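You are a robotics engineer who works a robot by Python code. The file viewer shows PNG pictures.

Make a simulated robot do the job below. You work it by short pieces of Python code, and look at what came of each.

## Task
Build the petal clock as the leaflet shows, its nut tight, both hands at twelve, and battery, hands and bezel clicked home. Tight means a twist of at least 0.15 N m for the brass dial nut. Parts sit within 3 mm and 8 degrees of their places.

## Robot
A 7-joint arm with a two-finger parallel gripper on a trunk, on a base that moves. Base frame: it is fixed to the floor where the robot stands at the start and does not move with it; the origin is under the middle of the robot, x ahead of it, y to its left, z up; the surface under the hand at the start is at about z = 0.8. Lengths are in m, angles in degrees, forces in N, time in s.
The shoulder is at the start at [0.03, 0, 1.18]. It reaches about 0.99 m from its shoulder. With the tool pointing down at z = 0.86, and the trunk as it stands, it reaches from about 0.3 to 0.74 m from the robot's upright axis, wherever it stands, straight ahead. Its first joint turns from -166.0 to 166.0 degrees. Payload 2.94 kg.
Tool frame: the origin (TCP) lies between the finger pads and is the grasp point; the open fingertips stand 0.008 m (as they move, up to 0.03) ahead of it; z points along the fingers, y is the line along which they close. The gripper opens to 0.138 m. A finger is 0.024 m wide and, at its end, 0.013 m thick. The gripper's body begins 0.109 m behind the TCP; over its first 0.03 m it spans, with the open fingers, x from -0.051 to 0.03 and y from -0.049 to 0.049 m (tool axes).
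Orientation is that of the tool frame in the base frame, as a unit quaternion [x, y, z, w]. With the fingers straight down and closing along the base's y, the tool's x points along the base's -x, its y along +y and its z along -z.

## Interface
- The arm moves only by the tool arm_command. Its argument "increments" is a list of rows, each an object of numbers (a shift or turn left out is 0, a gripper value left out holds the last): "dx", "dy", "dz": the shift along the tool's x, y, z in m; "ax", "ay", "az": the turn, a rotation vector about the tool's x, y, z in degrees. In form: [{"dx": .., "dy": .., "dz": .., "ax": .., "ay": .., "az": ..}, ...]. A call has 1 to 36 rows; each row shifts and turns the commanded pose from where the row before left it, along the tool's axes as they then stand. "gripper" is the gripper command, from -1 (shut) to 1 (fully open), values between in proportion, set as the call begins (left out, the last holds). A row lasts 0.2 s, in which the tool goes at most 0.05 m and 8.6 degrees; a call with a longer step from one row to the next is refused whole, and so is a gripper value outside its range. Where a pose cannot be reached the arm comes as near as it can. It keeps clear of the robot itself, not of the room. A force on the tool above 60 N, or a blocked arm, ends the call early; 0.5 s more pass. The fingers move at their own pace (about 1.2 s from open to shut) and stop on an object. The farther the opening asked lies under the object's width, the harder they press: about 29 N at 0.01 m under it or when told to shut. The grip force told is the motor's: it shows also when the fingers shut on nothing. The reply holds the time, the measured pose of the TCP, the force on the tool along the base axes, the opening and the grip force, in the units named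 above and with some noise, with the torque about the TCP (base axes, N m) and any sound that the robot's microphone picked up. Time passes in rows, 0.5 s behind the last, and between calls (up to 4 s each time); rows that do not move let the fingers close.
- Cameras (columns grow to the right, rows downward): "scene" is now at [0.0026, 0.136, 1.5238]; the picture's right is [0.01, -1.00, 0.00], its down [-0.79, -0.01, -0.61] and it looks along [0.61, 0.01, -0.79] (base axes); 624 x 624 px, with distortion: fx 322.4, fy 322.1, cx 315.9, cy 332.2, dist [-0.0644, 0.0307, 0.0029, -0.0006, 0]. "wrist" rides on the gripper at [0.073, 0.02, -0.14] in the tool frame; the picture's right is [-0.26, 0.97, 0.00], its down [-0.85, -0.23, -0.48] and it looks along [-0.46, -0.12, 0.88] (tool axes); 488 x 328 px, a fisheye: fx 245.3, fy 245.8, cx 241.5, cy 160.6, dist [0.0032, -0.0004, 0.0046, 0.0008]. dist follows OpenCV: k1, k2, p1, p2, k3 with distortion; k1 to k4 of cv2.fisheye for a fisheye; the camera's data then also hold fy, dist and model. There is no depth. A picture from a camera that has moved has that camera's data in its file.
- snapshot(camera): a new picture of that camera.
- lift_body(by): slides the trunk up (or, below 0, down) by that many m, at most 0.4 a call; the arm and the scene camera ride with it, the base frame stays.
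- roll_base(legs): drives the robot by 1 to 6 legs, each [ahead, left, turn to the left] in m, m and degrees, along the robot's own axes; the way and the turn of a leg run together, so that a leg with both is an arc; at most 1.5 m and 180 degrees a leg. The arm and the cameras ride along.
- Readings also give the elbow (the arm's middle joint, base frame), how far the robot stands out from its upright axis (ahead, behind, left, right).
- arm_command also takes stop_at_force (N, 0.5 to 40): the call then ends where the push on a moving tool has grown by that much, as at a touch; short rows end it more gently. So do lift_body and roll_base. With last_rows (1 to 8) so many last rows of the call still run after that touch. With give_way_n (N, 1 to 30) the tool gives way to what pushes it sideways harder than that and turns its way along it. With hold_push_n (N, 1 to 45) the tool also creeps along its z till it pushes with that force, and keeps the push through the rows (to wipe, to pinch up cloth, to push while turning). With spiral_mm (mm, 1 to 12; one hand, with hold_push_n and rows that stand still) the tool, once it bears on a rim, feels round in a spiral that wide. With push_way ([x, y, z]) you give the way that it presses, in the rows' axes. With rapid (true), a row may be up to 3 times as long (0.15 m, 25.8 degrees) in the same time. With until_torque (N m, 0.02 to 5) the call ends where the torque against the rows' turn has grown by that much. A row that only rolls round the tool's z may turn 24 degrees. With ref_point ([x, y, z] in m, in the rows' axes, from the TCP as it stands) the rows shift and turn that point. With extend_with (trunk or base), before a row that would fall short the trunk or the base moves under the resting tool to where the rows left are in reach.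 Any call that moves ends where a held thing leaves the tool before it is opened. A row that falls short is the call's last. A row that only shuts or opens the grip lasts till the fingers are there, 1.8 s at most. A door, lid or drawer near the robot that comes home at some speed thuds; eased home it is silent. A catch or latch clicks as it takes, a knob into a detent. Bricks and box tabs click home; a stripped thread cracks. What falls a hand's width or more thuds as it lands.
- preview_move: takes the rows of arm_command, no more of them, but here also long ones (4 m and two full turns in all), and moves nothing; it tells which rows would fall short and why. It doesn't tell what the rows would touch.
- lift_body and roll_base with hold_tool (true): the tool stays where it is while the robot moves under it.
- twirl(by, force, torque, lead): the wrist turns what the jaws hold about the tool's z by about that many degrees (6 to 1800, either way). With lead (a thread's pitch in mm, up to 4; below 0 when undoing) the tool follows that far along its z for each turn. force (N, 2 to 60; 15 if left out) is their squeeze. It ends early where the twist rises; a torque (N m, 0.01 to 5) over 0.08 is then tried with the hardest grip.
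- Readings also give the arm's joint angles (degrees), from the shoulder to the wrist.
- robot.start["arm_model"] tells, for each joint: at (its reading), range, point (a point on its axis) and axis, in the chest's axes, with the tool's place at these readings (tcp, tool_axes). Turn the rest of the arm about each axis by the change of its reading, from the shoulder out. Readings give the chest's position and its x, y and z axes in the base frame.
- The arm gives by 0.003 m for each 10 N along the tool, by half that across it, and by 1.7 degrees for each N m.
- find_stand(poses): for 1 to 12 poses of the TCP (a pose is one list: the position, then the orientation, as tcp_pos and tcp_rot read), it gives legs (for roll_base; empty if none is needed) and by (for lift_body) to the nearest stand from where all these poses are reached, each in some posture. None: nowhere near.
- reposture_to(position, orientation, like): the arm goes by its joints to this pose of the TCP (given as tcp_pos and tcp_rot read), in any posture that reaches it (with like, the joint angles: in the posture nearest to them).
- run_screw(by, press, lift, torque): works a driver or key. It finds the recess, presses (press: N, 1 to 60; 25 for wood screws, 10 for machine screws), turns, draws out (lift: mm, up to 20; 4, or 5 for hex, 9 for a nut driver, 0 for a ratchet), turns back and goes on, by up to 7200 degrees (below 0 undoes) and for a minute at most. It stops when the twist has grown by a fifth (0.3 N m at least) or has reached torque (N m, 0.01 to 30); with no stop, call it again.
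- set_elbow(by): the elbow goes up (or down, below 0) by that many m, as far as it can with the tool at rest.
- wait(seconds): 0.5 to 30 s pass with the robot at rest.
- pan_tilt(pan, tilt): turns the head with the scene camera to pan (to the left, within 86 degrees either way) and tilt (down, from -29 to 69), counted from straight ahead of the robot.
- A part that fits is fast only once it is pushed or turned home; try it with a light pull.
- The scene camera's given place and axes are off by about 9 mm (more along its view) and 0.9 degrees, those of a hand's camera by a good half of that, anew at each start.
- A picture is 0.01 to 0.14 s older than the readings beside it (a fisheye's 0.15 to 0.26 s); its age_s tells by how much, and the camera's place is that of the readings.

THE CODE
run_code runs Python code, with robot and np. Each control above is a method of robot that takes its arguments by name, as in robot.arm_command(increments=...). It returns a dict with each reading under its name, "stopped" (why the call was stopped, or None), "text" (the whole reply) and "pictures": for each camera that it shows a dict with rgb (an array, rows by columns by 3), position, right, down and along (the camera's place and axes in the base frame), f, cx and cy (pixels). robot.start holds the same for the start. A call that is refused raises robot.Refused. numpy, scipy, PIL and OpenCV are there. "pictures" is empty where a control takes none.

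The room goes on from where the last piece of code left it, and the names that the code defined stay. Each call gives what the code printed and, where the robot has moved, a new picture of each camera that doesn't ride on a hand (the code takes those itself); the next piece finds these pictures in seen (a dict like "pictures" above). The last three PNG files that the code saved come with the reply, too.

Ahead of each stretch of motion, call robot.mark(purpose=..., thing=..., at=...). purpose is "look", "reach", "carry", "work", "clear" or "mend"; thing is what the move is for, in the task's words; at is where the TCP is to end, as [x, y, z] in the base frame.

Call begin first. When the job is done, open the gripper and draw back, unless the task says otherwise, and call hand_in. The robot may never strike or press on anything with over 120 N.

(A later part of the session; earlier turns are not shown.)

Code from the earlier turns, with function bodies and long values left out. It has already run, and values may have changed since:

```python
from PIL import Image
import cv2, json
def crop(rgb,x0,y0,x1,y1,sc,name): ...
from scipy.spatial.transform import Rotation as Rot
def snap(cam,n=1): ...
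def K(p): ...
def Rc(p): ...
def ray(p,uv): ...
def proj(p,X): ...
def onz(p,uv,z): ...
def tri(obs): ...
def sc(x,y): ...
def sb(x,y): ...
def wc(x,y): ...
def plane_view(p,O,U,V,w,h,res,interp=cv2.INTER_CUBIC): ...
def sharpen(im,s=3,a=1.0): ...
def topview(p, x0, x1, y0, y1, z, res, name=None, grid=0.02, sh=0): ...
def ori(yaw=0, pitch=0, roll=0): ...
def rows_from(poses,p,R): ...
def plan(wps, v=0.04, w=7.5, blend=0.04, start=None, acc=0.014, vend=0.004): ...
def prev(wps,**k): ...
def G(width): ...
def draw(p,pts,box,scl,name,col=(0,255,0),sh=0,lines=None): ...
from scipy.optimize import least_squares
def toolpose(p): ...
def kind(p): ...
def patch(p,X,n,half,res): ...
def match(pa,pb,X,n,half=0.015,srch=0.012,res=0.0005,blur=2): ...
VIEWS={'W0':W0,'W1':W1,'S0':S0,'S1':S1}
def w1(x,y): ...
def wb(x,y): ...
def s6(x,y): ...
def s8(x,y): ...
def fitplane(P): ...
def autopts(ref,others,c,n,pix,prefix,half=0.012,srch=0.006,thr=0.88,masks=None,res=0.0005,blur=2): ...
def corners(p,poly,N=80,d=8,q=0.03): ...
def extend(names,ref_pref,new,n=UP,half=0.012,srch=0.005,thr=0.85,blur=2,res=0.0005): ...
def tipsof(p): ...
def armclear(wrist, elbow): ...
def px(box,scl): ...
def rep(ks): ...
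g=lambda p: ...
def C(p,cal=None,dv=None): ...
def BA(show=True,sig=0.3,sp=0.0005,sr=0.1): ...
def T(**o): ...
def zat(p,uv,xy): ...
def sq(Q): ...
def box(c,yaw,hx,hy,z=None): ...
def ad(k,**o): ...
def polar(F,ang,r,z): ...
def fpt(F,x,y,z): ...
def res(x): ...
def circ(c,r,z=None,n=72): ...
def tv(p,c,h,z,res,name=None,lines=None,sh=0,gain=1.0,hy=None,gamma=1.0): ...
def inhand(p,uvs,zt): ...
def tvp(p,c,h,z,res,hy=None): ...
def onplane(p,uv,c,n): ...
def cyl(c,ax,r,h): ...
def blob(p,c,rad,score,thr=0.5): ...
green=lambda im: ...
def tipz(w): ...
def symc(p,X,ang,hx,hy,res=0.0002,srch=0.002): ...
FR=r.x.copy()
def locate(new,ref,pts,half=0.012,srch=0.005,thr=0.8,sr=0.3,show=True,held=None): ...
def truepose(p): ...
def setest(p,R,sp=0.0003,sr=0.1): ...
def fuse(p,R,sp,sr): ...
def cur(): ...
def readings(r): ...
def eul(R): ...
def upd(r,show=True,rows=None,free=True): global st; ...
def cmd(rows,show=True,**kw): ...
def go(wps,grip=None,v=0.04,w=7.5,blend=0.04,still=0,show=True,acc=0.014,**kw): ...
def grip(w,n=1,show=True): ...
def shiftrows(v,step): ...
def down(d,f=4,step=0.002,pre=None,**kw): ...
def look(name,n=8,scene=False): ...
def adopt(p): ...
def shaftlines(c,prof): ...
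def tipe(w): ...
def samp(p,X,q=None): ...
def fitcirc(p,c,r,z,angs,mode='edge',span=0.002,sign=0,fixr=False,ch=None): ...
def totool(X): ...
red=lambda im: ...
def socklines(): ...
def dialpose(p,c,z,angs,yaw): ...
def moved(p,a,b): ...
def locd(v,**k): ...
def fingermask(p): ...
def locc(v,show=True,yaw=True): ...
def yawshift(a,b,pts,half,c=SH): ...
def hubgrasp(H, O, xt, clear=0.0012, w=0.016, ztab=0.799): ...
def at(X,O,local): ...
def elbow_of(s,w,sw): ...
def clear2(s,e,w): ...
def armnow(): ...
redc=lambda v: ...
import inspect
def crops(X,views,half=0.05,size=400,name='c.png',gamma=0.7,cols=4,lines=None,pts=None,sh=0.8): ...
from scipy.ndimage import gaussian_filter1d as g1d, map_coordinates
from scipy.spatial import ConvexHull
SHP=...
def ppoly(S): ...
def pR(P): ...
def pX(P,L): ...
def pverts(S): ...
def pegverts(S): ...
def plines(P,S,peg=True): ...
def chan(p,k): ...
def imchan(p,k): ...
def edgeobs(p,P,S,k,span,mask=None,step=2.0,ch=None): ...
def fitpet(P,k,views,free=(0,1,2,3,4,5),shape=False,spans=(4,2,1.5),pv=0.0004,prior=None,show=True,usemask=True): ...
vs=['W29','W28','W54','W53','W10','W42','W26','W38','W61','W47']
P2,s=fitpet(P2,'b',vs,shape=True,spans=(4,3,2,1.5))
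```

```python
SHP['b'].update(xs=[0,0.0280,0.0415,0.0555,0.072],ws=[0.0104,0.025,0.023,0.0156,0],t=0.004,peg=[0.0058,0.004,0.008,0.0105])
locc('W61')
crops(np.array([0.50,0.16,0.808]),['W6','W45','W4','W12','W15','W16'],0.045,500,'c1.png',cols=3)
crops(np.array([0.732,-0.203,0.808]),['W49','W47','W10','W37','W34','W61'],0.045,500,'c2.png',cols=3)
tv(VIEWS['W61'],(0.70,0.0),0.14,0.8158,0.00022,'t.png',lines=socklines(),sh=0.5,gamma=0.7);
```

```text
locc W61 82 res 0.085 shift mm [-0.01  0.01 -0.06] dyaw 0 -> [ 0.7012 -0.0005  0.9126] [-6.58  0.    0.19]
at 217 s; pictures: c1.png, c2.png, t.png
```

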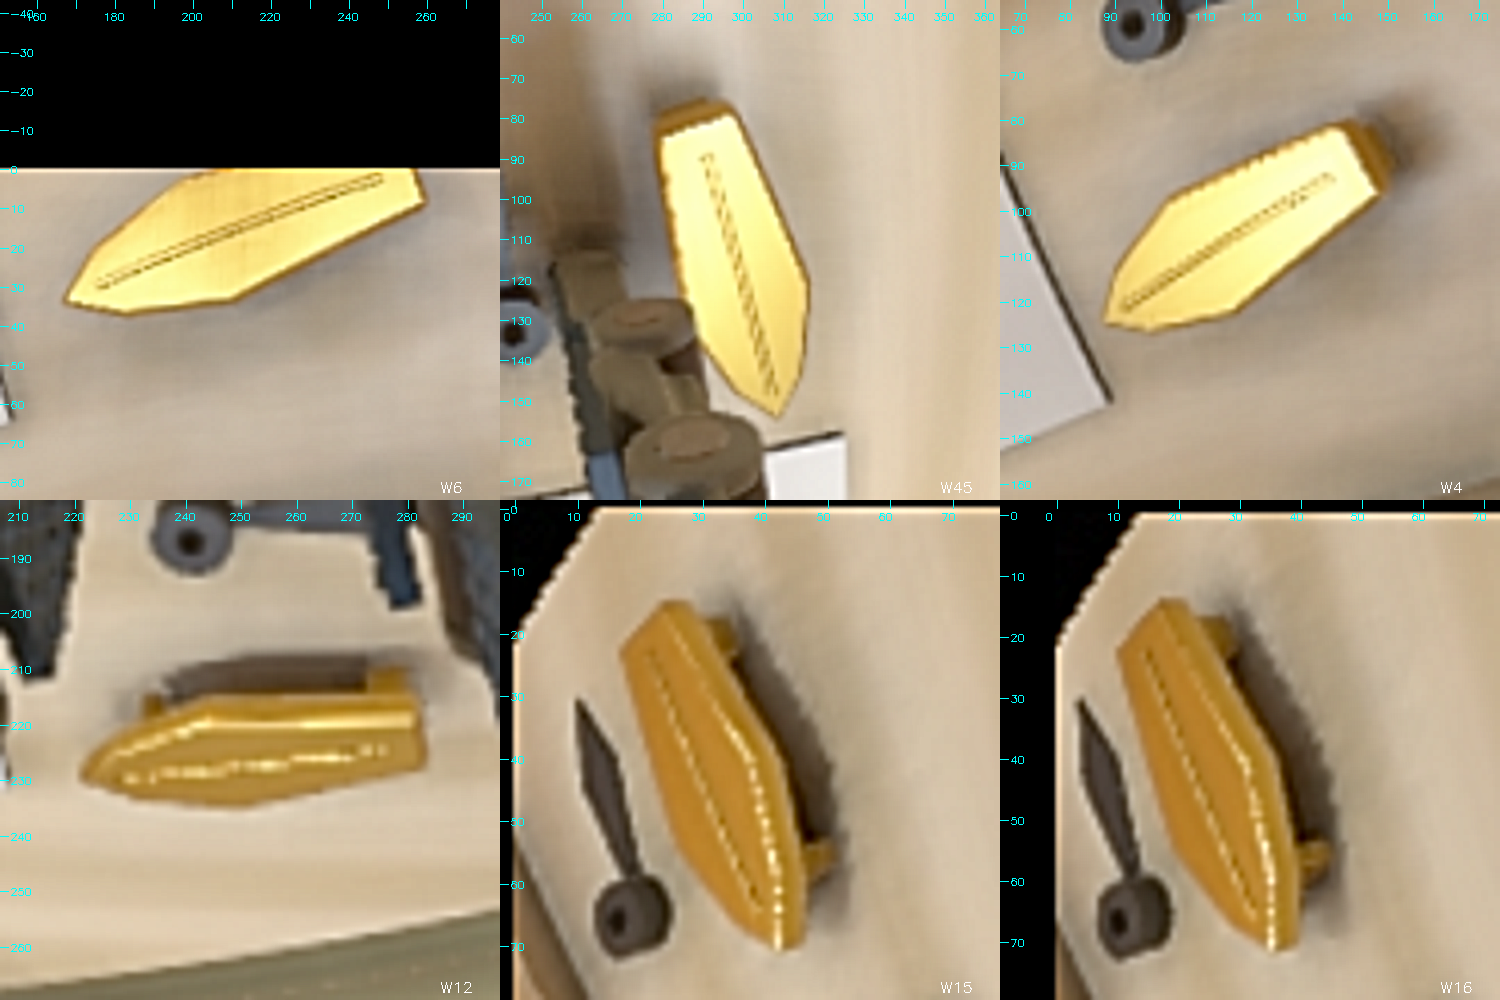

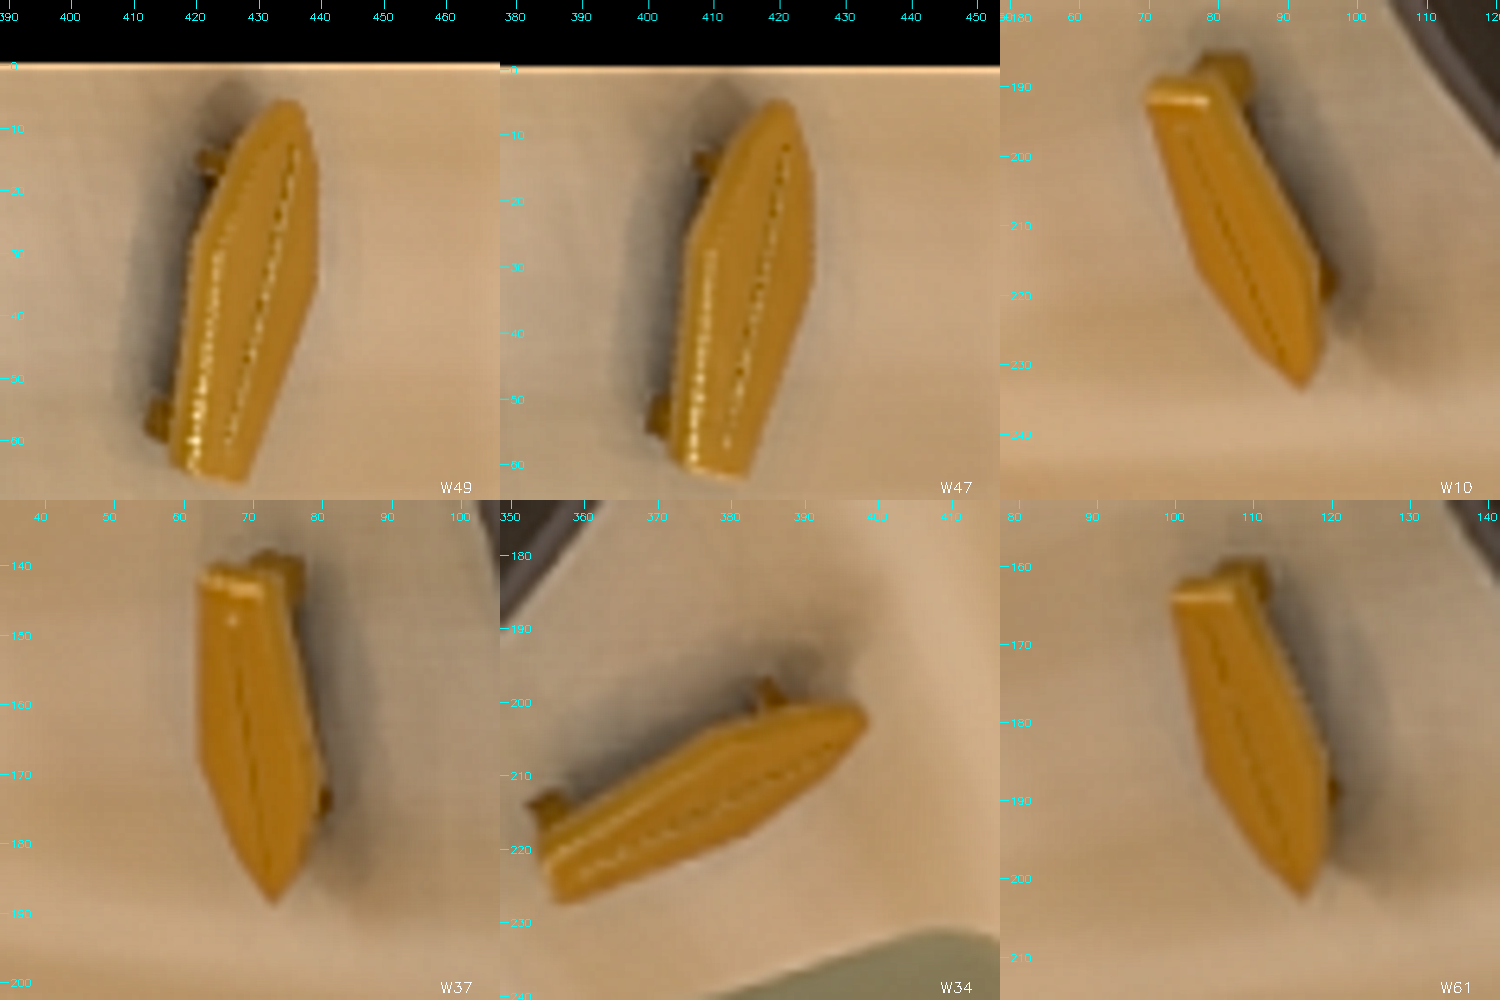

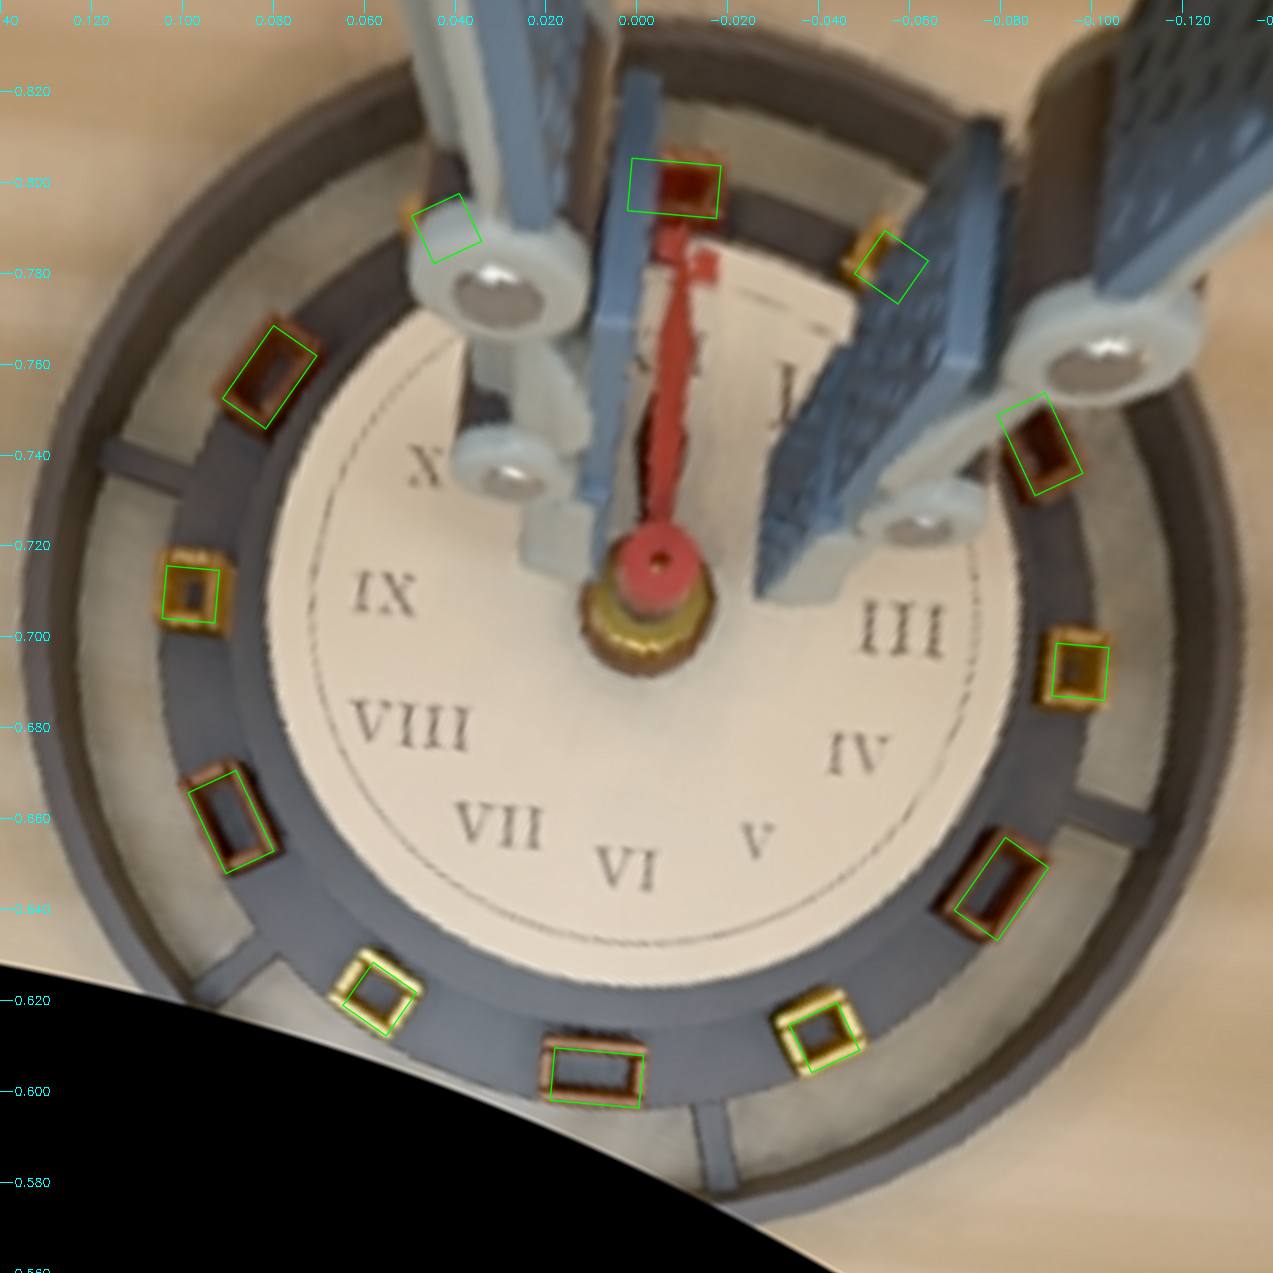

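```python
a=T(W4=(88,124.5),W12=(221,229),W45=(308.5,154),W6=(167,33.5)); 
b1_=T(W4=(147.5,96),W12=(283,227.5),W45=(297.5,79),W6=(259.5,8.5)); b2_=T(W4=(138,82.5),W12=(281.5,219),W45=(279.5,85))
SHP['g']=dict(xs=[0,0.037,0.052,0.062],ws=[0.0065,0.0115,0.007,0],t=0.004,peg=[0.0058,0.004,0.004,0.0105])
src=inspect.getsource(fitpet).replace("s['xs']=[0,*y[:4]]; s['ws']=[*y[4:8],0]; s['t']=y[8]","m=len(S['xs'])-1; s['xs']=[0,*y[:m]]; s['ws']=[*y[m:2*m],0]; s['t']=y[2*m]").replace("S['ws'][:4]","S['ws'][:-1]").replace("(x[-1] if shape else 0)","(x[-1] if shape else BIAS[k])").replace("r.append([bias/0.1])","r.append([(bias-BIAS[k])/0.03])")
BIAS={'b':0.35,'g':0.2}
exec(src)
a=T(W49=(436,5.5),W47=(420.5,5.5),W10=(92,233.5),W37=(73,188.5),W34=(398.7,202.7),W61=(116.3,202.5))
b=T(W49=(424,66),W10=(74,191.7),W37=(67,143),W34=(355.5,224.5),W61=(103.5,164))
d=a-b; P6=[*b[:2],0.8148,np.degrees(np.arctan2(d[1],d[0])),0,0]
vs=['W49','W47','W10','W37','W34','W61','W26','W42','W38','W57']
P6,s=fitpet(P6,'g',vs,shape=True,spans=(3,2,1.5))
crops(pX(P6,[0.03,0,-0.005]),vs[:6],0.04,500,'c2.png',cols=3,lines=plines(P6,s))
```

```text
[0.4972 0.1277 0.8139] [[-0.1, -0.1], [-0.6, 0.6], [-0.8, -0.6], [0.4, 0.3]]
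[0.4998 0.1901 0.8151] [[0.2, 0.7], [-0.4, 0.4], [-1.2, -0.9], [-0.5, -0.3]]
[0.4874 0.1893 0.8163] [[1.0, -0.2], [-0.9, 0.8], [-1.1, -0.2]]
[ 0.7556 -0.2063  0.8155] [[-0.4, 2.1], [0.6, 1.4], [0.1, 0.3], [-0.4, -0.2], [2.2, -2.7], [-0.4, -0.4]]
[ 0.6977 -0.1844  0.8173] [[-1.9, 1.8], [-0.4, 0.5], [-0.5, -0.2], [2.4, -1.3], [-0.6, -0.6]]
fit g [ 0.6998 -0.185   0.8164] [-21.69   1.67  -0.97] n [56, 53, 43, 45, 18, 40, 44, 14, 43, 41] med px 0.13 off [[0.3, 0.1], [0.2, -0.1], [0.0, -0.3], [0.2, -0.0], [-0.0, 0.1], [0.5, -0.1], [-0.4, 0.0], [0.1, 0.0], [0.6, 0.1], [0.1, -0.2]] ({'xs': [0.0, 35.5, 52.9, 61.4], 'ws': [7.5, 11.9, 6.7, 0.0], 't': 7.7, 'peg': [5.8, 4.0, 4.0, 10.5]}, np.float64(0.2))
at 217 s; pictures: c2.png
```

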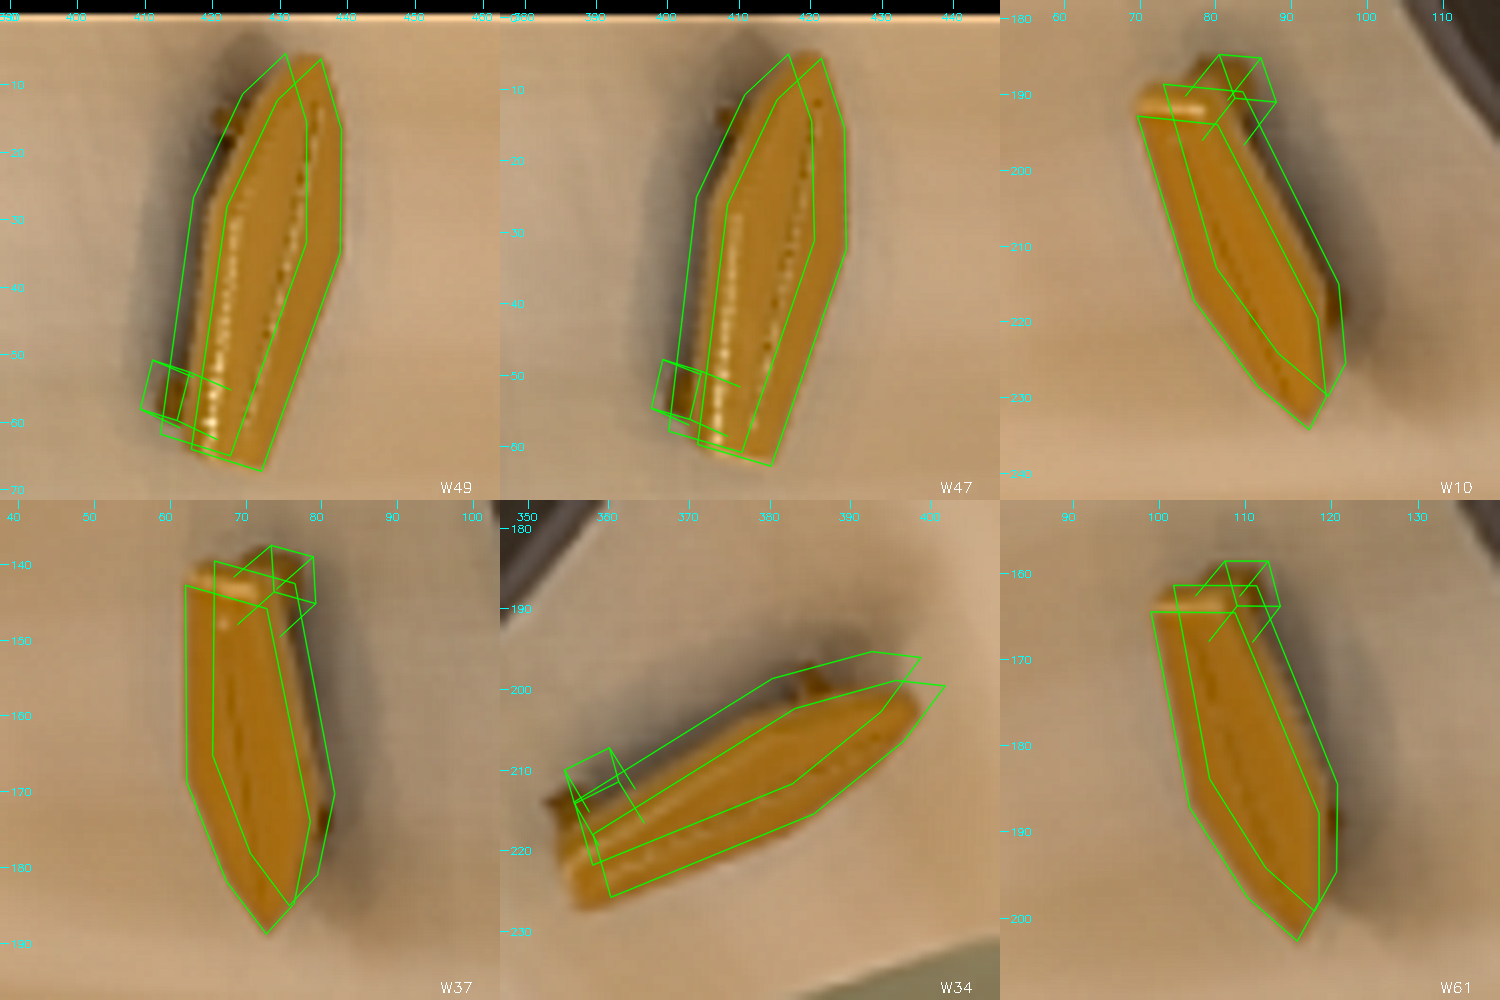

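```python
def imchan(p,k):
    f=p['rgbf'].astype(float)
    return -f[...,2] if k=='b' else f[...,0]-f[...,2]
BIAS['g']=0.0
SHP['g']=dict(xs=[0,0.036,0.052,0.062],ws=[0.007,0.0118,0.007,0],t=0.0045,peg=[0.0058,0.004,0.004,0.0105])
vs=['W49','W47','W10','W37','W61','W26','W42','W38','W57']
P6,s6=fitpet([0.6985,-0.1845,0.8152,-21.3,0,0],'g',vs,free=(0,1,2,3),shape=True,spans=(3,2,1.5))
crops(pX(P6,[0.03,0,-0.005]),vs[:6],0.04,500,'c2.png',cols=3,lines=plines(P6,s6))
vs=['W4','W12','W15','W45','W6','W16','W3','W5','W44','W13']
P1,s1=fitpet([0.4937,0.1897,0.815,-86.8,0,0],'g',vs,free=(0,1,2,3),shape=True,spans=(3,2,1.5))
crops(pX(P1,[0.03,0,-0.005]),vs[:6],0.04,500,'c1.png',cols=3,lines=plines(P1,s1))
```

```text
fit g [ 0.6985 -0.1865  0.8163] [-19.62   0.     0.  ] n [63, 60, 47, 48, 38, 45, 17, 44, 42] med px 0.08 off [[0.2, 0.2], [0.1, -0.0], [-0.2, -0.6], [0.2, -0.1], [0.3, -0.1], [-0.6, -0.2], [0.2, 0.5], [0.4, 0.1], [0.0, -0.1]] ({'xs': [0.0, 35.4, 52.5, 62.5], 'ws': [6.4, 11.3, 6.2, 0.0], 't': 7.1, 'peg': [5.8, 4.0, 4.0, 10.5]}, np.float64(-0.44))
fit g [0.4933 0.1901 0.8143] [-86.97   0.     0.  ] n [71, 39, 53, 21, 51, 34, 49, 76, 53, 19] med px 0.1 off [[0.0, -0.0], [0.6, -0.2], [-0.1, 0.5], [1.6, 0.1], [-0.0, 0.2], [-0.4, 0.3], [-0.1, 0.1], [0.0, -0.1], [-0.0, -0.3], [0.3, -0.3]] ({'xs': [0.0, 35.4, 53.3, 62.2], 'ws': [6.7, 11.4, 6.3, 0.0], 't': 3.8, 'peg': [5.8, 4.0, 4.0, 10.5]}, np.float64(0.47))
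at 217 s; pictures: c2.png, c1.png
```

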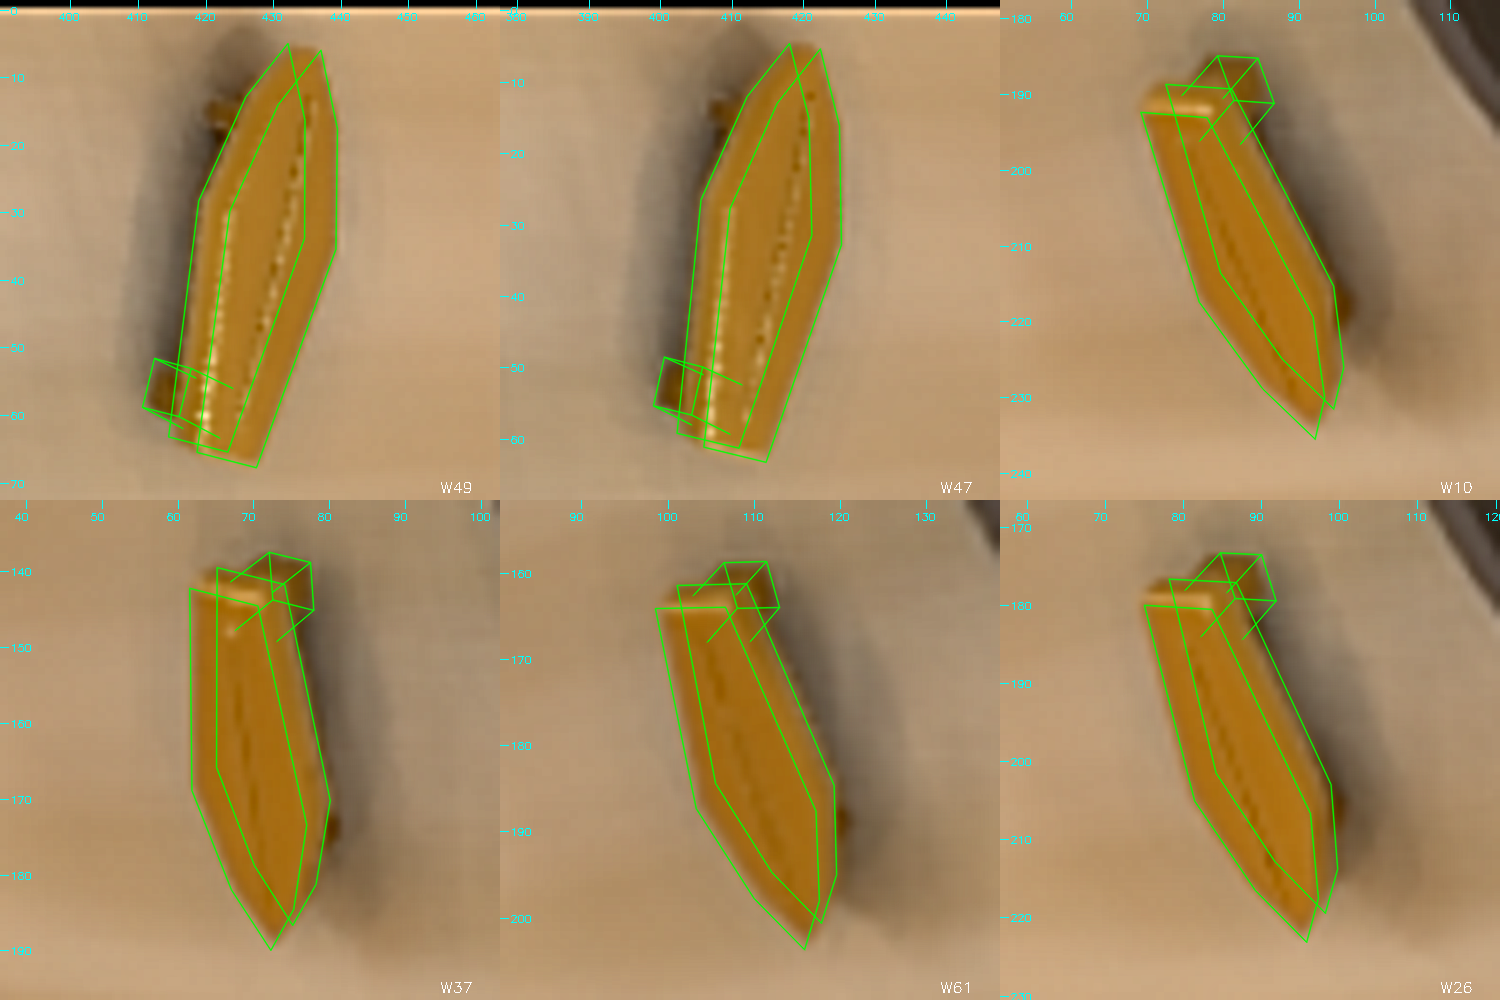

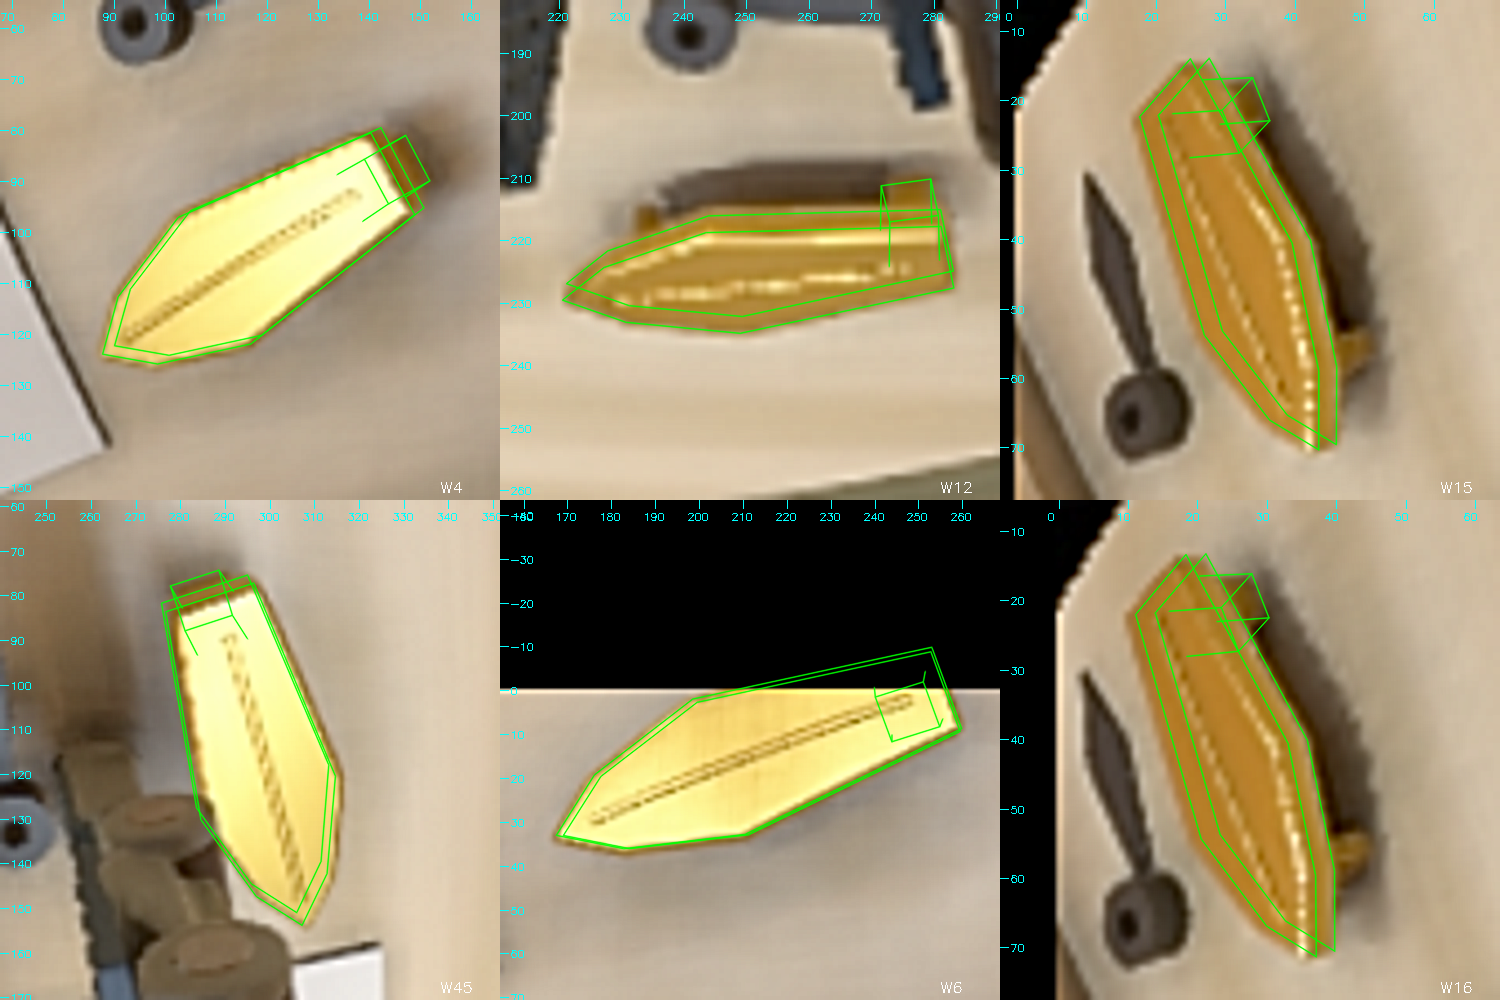

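```python
_ppoly=ppoly
def ppoly(S): return np.array(S['poly']) if 'poly' in S else _ppoly(S)
def rect(a,b): return [(-a,-b),(a,-b),(a,b),(-a,b)]
SHP['sb']=dict(poly=rect(0.0075,0.0115),t=0.008,peg=[0,1e-4,1e-4,1e-4]); SHP['sg']=dict(poly=rect(0.0075,0.0075),t=0.008,peg=[0,1e-4,1e-4,1e-4]); BIAS['sb']=BIAS['sg']=0
for n in ['W37','W47','W51','W56','W57','W60','W61','W42','W27','W23','W35','W48']:
    p=VIEWS[n]; print(n,np.round(p.get('dv',np.zeros(6))*[1e3,1e3,1e3,57,57,57],2),np.round(truepose(p)[0],4),eul(truepose(p)[1]))
ims=[]
for n in ['W61','W47','W37','W23']:
    row=[]
    for k in (3,4,5,6,7,8,9):
        c=polar(FR,-30*k,FR[3],FR[4]); im=tv(VIEWS[n],c,0.016,FR[4],0.00015,None,[box(c+[0.0008,0.0002,0],FR[2]-30*k,0.005,0.009 if k%2==0 else 0.005)],0.5,gamma=0.6); row.append(im[:212,:212])
    ims.append(np.hstack(row))
Image.fromarray(np.vstack(ims)).save('t.png')
```

```text
W37 [ 1.08  0.75 -0.15  0.    0.    0.  ] [0.7006 0.0002 0.8709] [8.96 0.2  0.37]
W47 [ 1.91 -0.44  0.04  0.    0.    0.03] [ 0.7048 -0.0002  0.901 ] [176.09   9.05  -0.07]
W51 [ 2.14  0.36  0.57  0.    0.   -0.09] [0.7056 0.0008 0.9094] [176.05   9.54  -0.03]
W56 [1.73 0.69 0.5  0.   0.   0.  ] [0.7033 0.0008 0.8999] [-6.72 -0.   -0.07]
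W57 [-0.29  0.16 -1.05  0.    0.    0.  ] [0.7004 0.0003 0.892 ] [-6.71  0.   -0.1 ]
W60 [ 1.01  0.45 -0.15  0.    0.    0.  ] [ 0.7012 -0.0005  0.9127] [-6.58  0.    0.19]
W61 [-0.01  0.01 -0.06  0.    0.    0.  ] [ 0.7012 -0.0005  0.9126] [-6.58  0.    0.19]
W42 [ 0.83  0.43 -0.5   0.    0.    0.  ] [0.7003 0.0007 0.8709] [-22.8    0.15   0.62]
W27 [-0.16 -0.1   0.42  0.    0.   -0.11] [ 0.702  -0.0002  0.8986] [-4.58 -0.12 -0.03]
W23 [ 0.1   0.02 -0.12  0.   -0.01 -0.04] [0.6994 0.0005 0.9015] [-4.97  0.28  0.09]
W35 [-0.24 -1.31 -1.28  0.    0.    0.  ] [ 0.7007 -0.0016  0.8729] [69.94  0.11  0.11]
W48 [ 1.82 -1.31  0.58  0.    0.   -0.06] [0.7023 0.0012 0.8868] [176.06   9.55  -0.  ]
at 217 s; pictures: t.png
```

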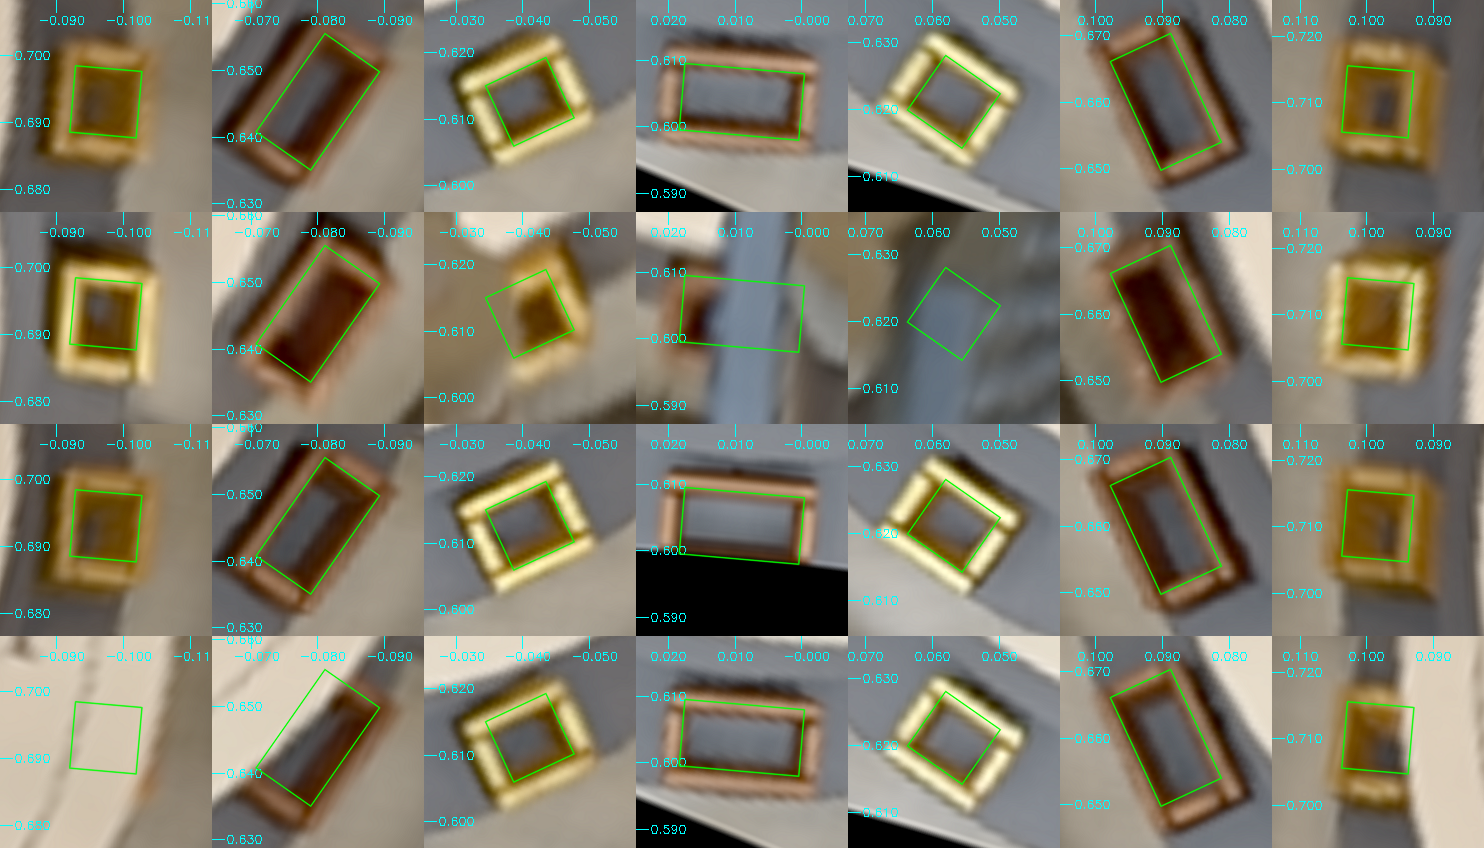

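```python
FS=np.array([0.7015,0.0005,-4.97,0.0982,0.8156])
def sock(k): return polar(FS,-30*k,FS[3],FS[4])
def socklines(): return [box(sock(k),FS[2]-30*k,0.005,0.009 if k%2==0 else 0.005) for k in range(12)]
for n in ['W61','W47','W37','W51','W42','W35']:
    p=VIEWS[n]; m=cv2.dilate(fingermask(p),np.ones((7,7),np.uint8)); an=np.arange(0,360,2.); o=C(p)['position']
    X=np.array([polar([*FS[:2],0],a,0.134,0.816) for a in an]); uv=proj(C(p),X).round().astype(int); g=(uv[:,0]>5)&(uv[:,0]<482)&(uv[:,1]>5)&(uv[:,1]<322); uv=np.clip(uv,0,[487,327]); g&=m[uv[:,1],uv[:,0]]==0
    g&=((X-o)[:,:2]*(X[:,:2]-FS[:2])).sum(1)>0.002
    c,r,e=fitcirc(p,FS,0.134,0.816,an[g],'edge',0.004,sign=1)
    s=((FS[:2]-o[:2])@(c[:2]-o[:2]))/((c[:2]-o[:2])@(c[:2]-o[:2]))
    print(n,g.sum(),np.round(c,4),round(r,4),round(e,3),'-> z',round(o[2]+(0.816-o[2])*s,4),'r',round(r*s,4))
```

```text
W61 96 [0.7023 0.0009 0.816 ] 0.1346 0.138 -> z 0.818 r 0.1335
W47 90 [0.7006 0.0007 0.816 ] 0.1349 0.115 -> z 0.818 r 0.1336
W37 91 [0.7021 0.0009 0.816 ] 0.1348 0.106 -> z 0.8176 r 0.1338
W51 92 [0.7006 0.0009 0.816 ] 0.1348 0.129 -> z 0.8182 r 0.1335
W42 91 [0.7023 0.0001 0.816 ] 0.135 0.116 -> z 0.8184 r 0.1334
W35 93 [0.7011 0.0008 0.816 ] 0.1349 0.128 -> z 0.816 r 0.1348
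at 217 s; pictures: none, as the robot has not moved
```

```python
for n in ['S0','SW2','S4','SW61']:
    print(n,np.round(C(VIEWS[n])['position'],3),np.round(C(VIEWS[n])['along'],3))
a=draw(dict(C(VIEWS['S0']),rgb=np.clip(255*(VIEWS['S0']['rgbf']/255)**0.7,0,255).astype(np.uint8)),None,(120,60,460,260),4,'a.png',sh=0.8)
a=draw(dict(C(VIEWS['SW61']),rgb=np.clip(255*(VIEWS['SW61']['rgbf']/255)**0.7,0,255).astype(np.uint8)),None,(160,40,560,290),3.6,'b.png',sh=0.8)
```

```text
S0 [0.003 0.141 1.533] [ 0.6    0.008 -0.8  ]
SW2 [0.083 0.151 1.533] [ 0.6    0.008 -0.8  ]
S4 [0.083 0.151 1.533] [ 0.6    0.008 -0.8  ]
SW61 [0.164 0.332 1.416] [ 0.6    0.006 -0.8  ]
at 217 s; pictures: a.png, b.png
```

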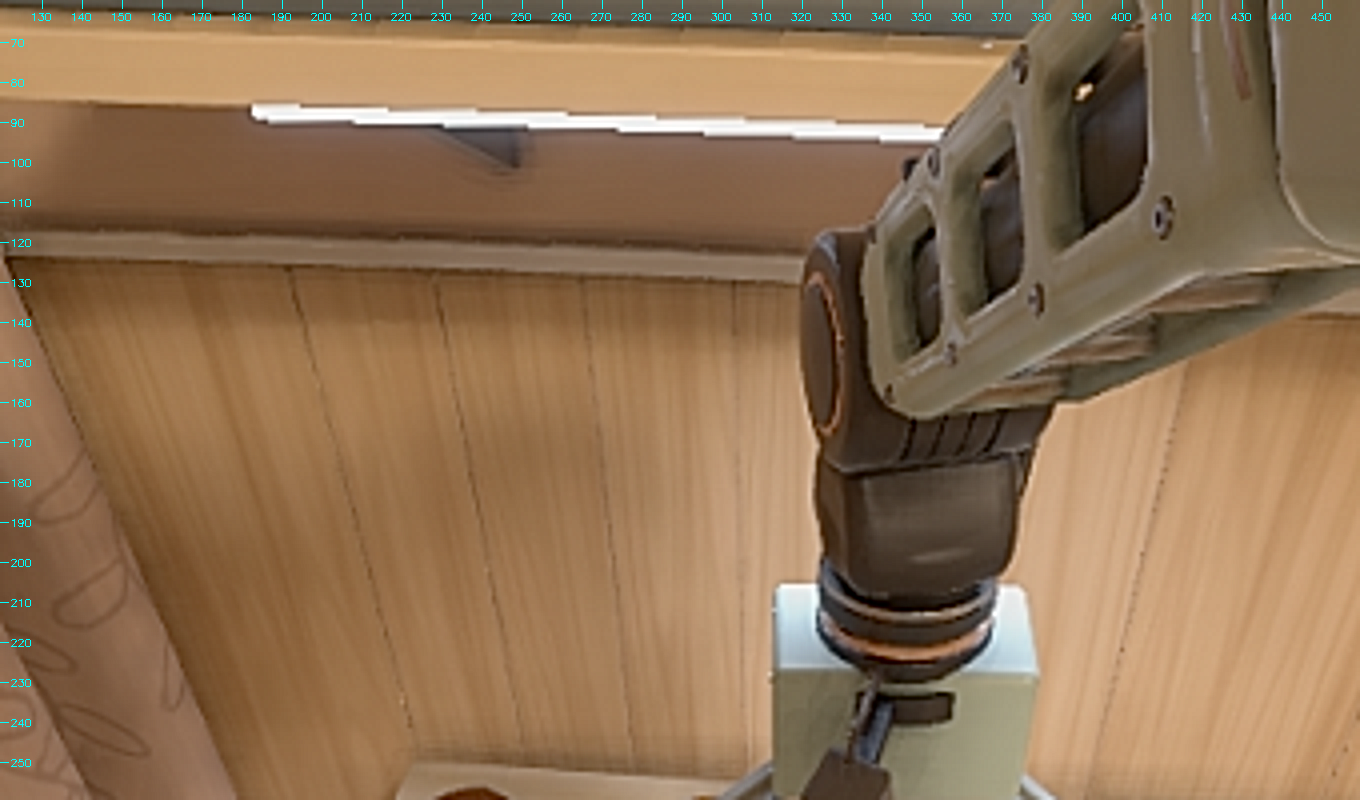

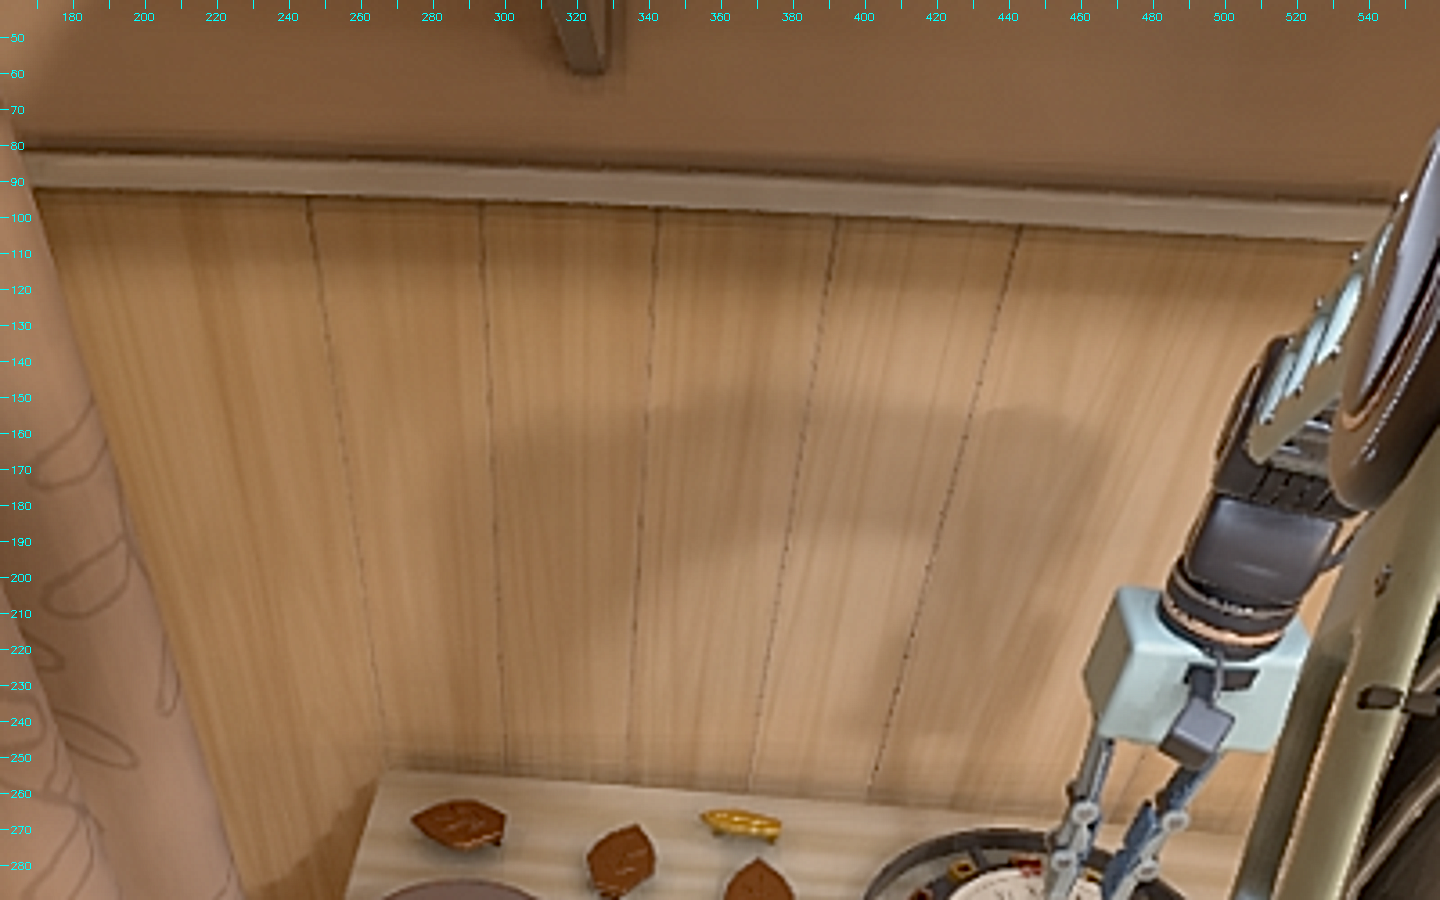

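```python
W=[T(S0=a,SW61=b) for a,b in[((192,126),(245.5,94.5)),((228.5,127.3),(293.5,95.8)),((265.3,128.7),(342.5,97.6)),((303,130),(392.5,100))]]
print(T(S0=(222.5,250.3),SW61=(267,253)))
# grooves seen by the wrist camera as vertical planes
p=VIEWS['W61']; q=C(p)
draw(dict(q,rgb=np.clip(255*(p['rgbf']/255)**0.7,0,255).astype(np.uint8)),None,(0,130,488,300),3,'a.png',sh=0.8,lines=[np.linspace(w*[1,1,0]+[0,0,0.7],w*[1,1,0]+[0,0,1.0],10) for w in W]+[np.linspace([0.92,0.483,0.799],[0.84,-0.43,0.799],30)]);
```

```text
[0.9419 0.4877 1.196 ] [[0.0, -0.0], [0.0, -0.0]]
[0.9329 0.3878 1.196 ] [[-0.1, -0.2], [0.1, 0.2]]
[0.9202 0.2883 1.1972] [[-0.1, -0.2], [0.1, 0.3]]
[0.9102 0.1892 1.1978] [[-0.0, -0.1], [0.0, 0.0]]
[0.9015 0.4824 0.8103] [[-0.0, -0.4], [-0.0, 0.5]]
[0.9015 0.4824 0.8103]
at 217 s; pictures: a.png
```

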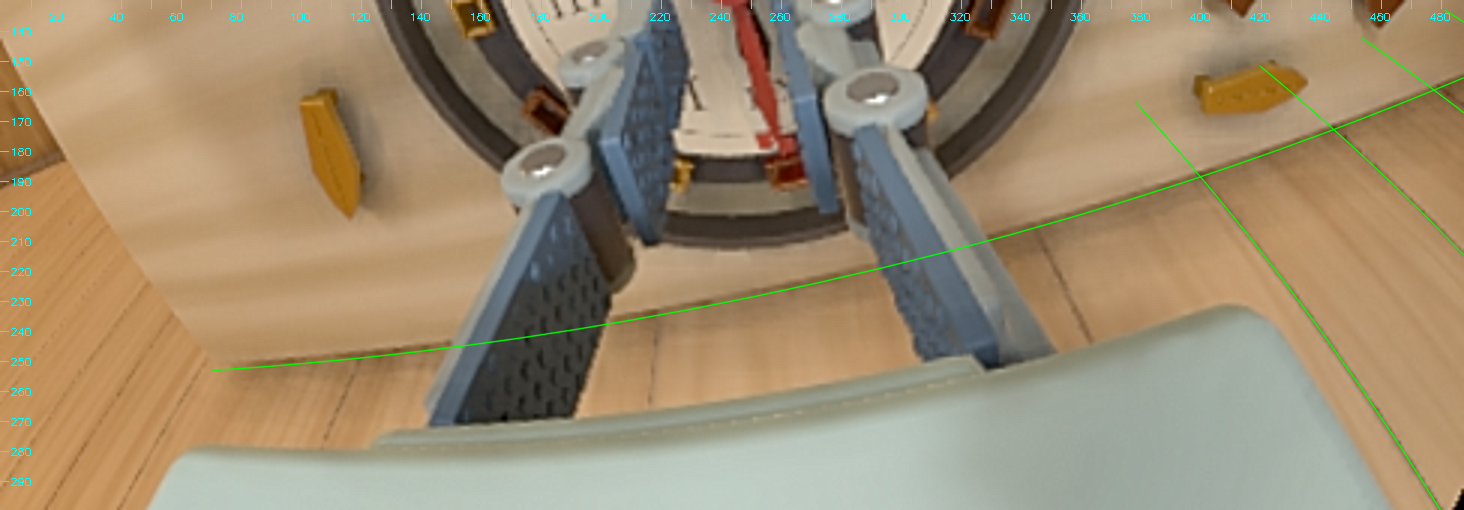

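```python
t,R=cur(); q=C(VIEWS['SW61'])
def tb(x0,x1,hy,z): return t+R.apply([[x0,-hy,z],[x1,-hy,z],[x1,hy,z],[x0,hy,z],[x0,-hy,z]])
L=[tb(-0.051,0.03,0.049,-0.109),tb(-0.051,0.03,0.049,-0.139),tb(-0.051,0.03,0.049,-0.175)]
L+=[t+R.apply(np.c_[0.04*np.cos(np.linspace(0,6.3,30)),0.04*np.sin(np.linspace(0,6.3,30)),np.full(30,z)]) for z in(-0.2,-0.272)]
draw(dict(q,rgb=np.clip(255*(q['rgbf']/255)**0.7,0,255).astype(np.uint8)),None,(430,110,570,310),6,'a.png',sh=0.8,lines=L);
p=VIEWS['W61']; q=C(p)
draw(dict(q,rgb=np.clip(255*(p['rgbf']/255)**0.7,0,255).astype(np.uint8)),None,(0,130,488,328),3,'b.png',sh=0.8,lines=[np.concatenate([np.linspace(l[i],l[i+1],10) for i in range(4)]) for l in L[:1]]);
armnow()
```

```text
elbow [0.4109 0.1261 1.3403] swivel -4.3 clear shelf,leaflet [0.036 0.172] q [15.1, 34.4, -7.8, 87.8, 5.3, 58.2, -17.9]
at 217 s; pictures: a.png, b.png
```

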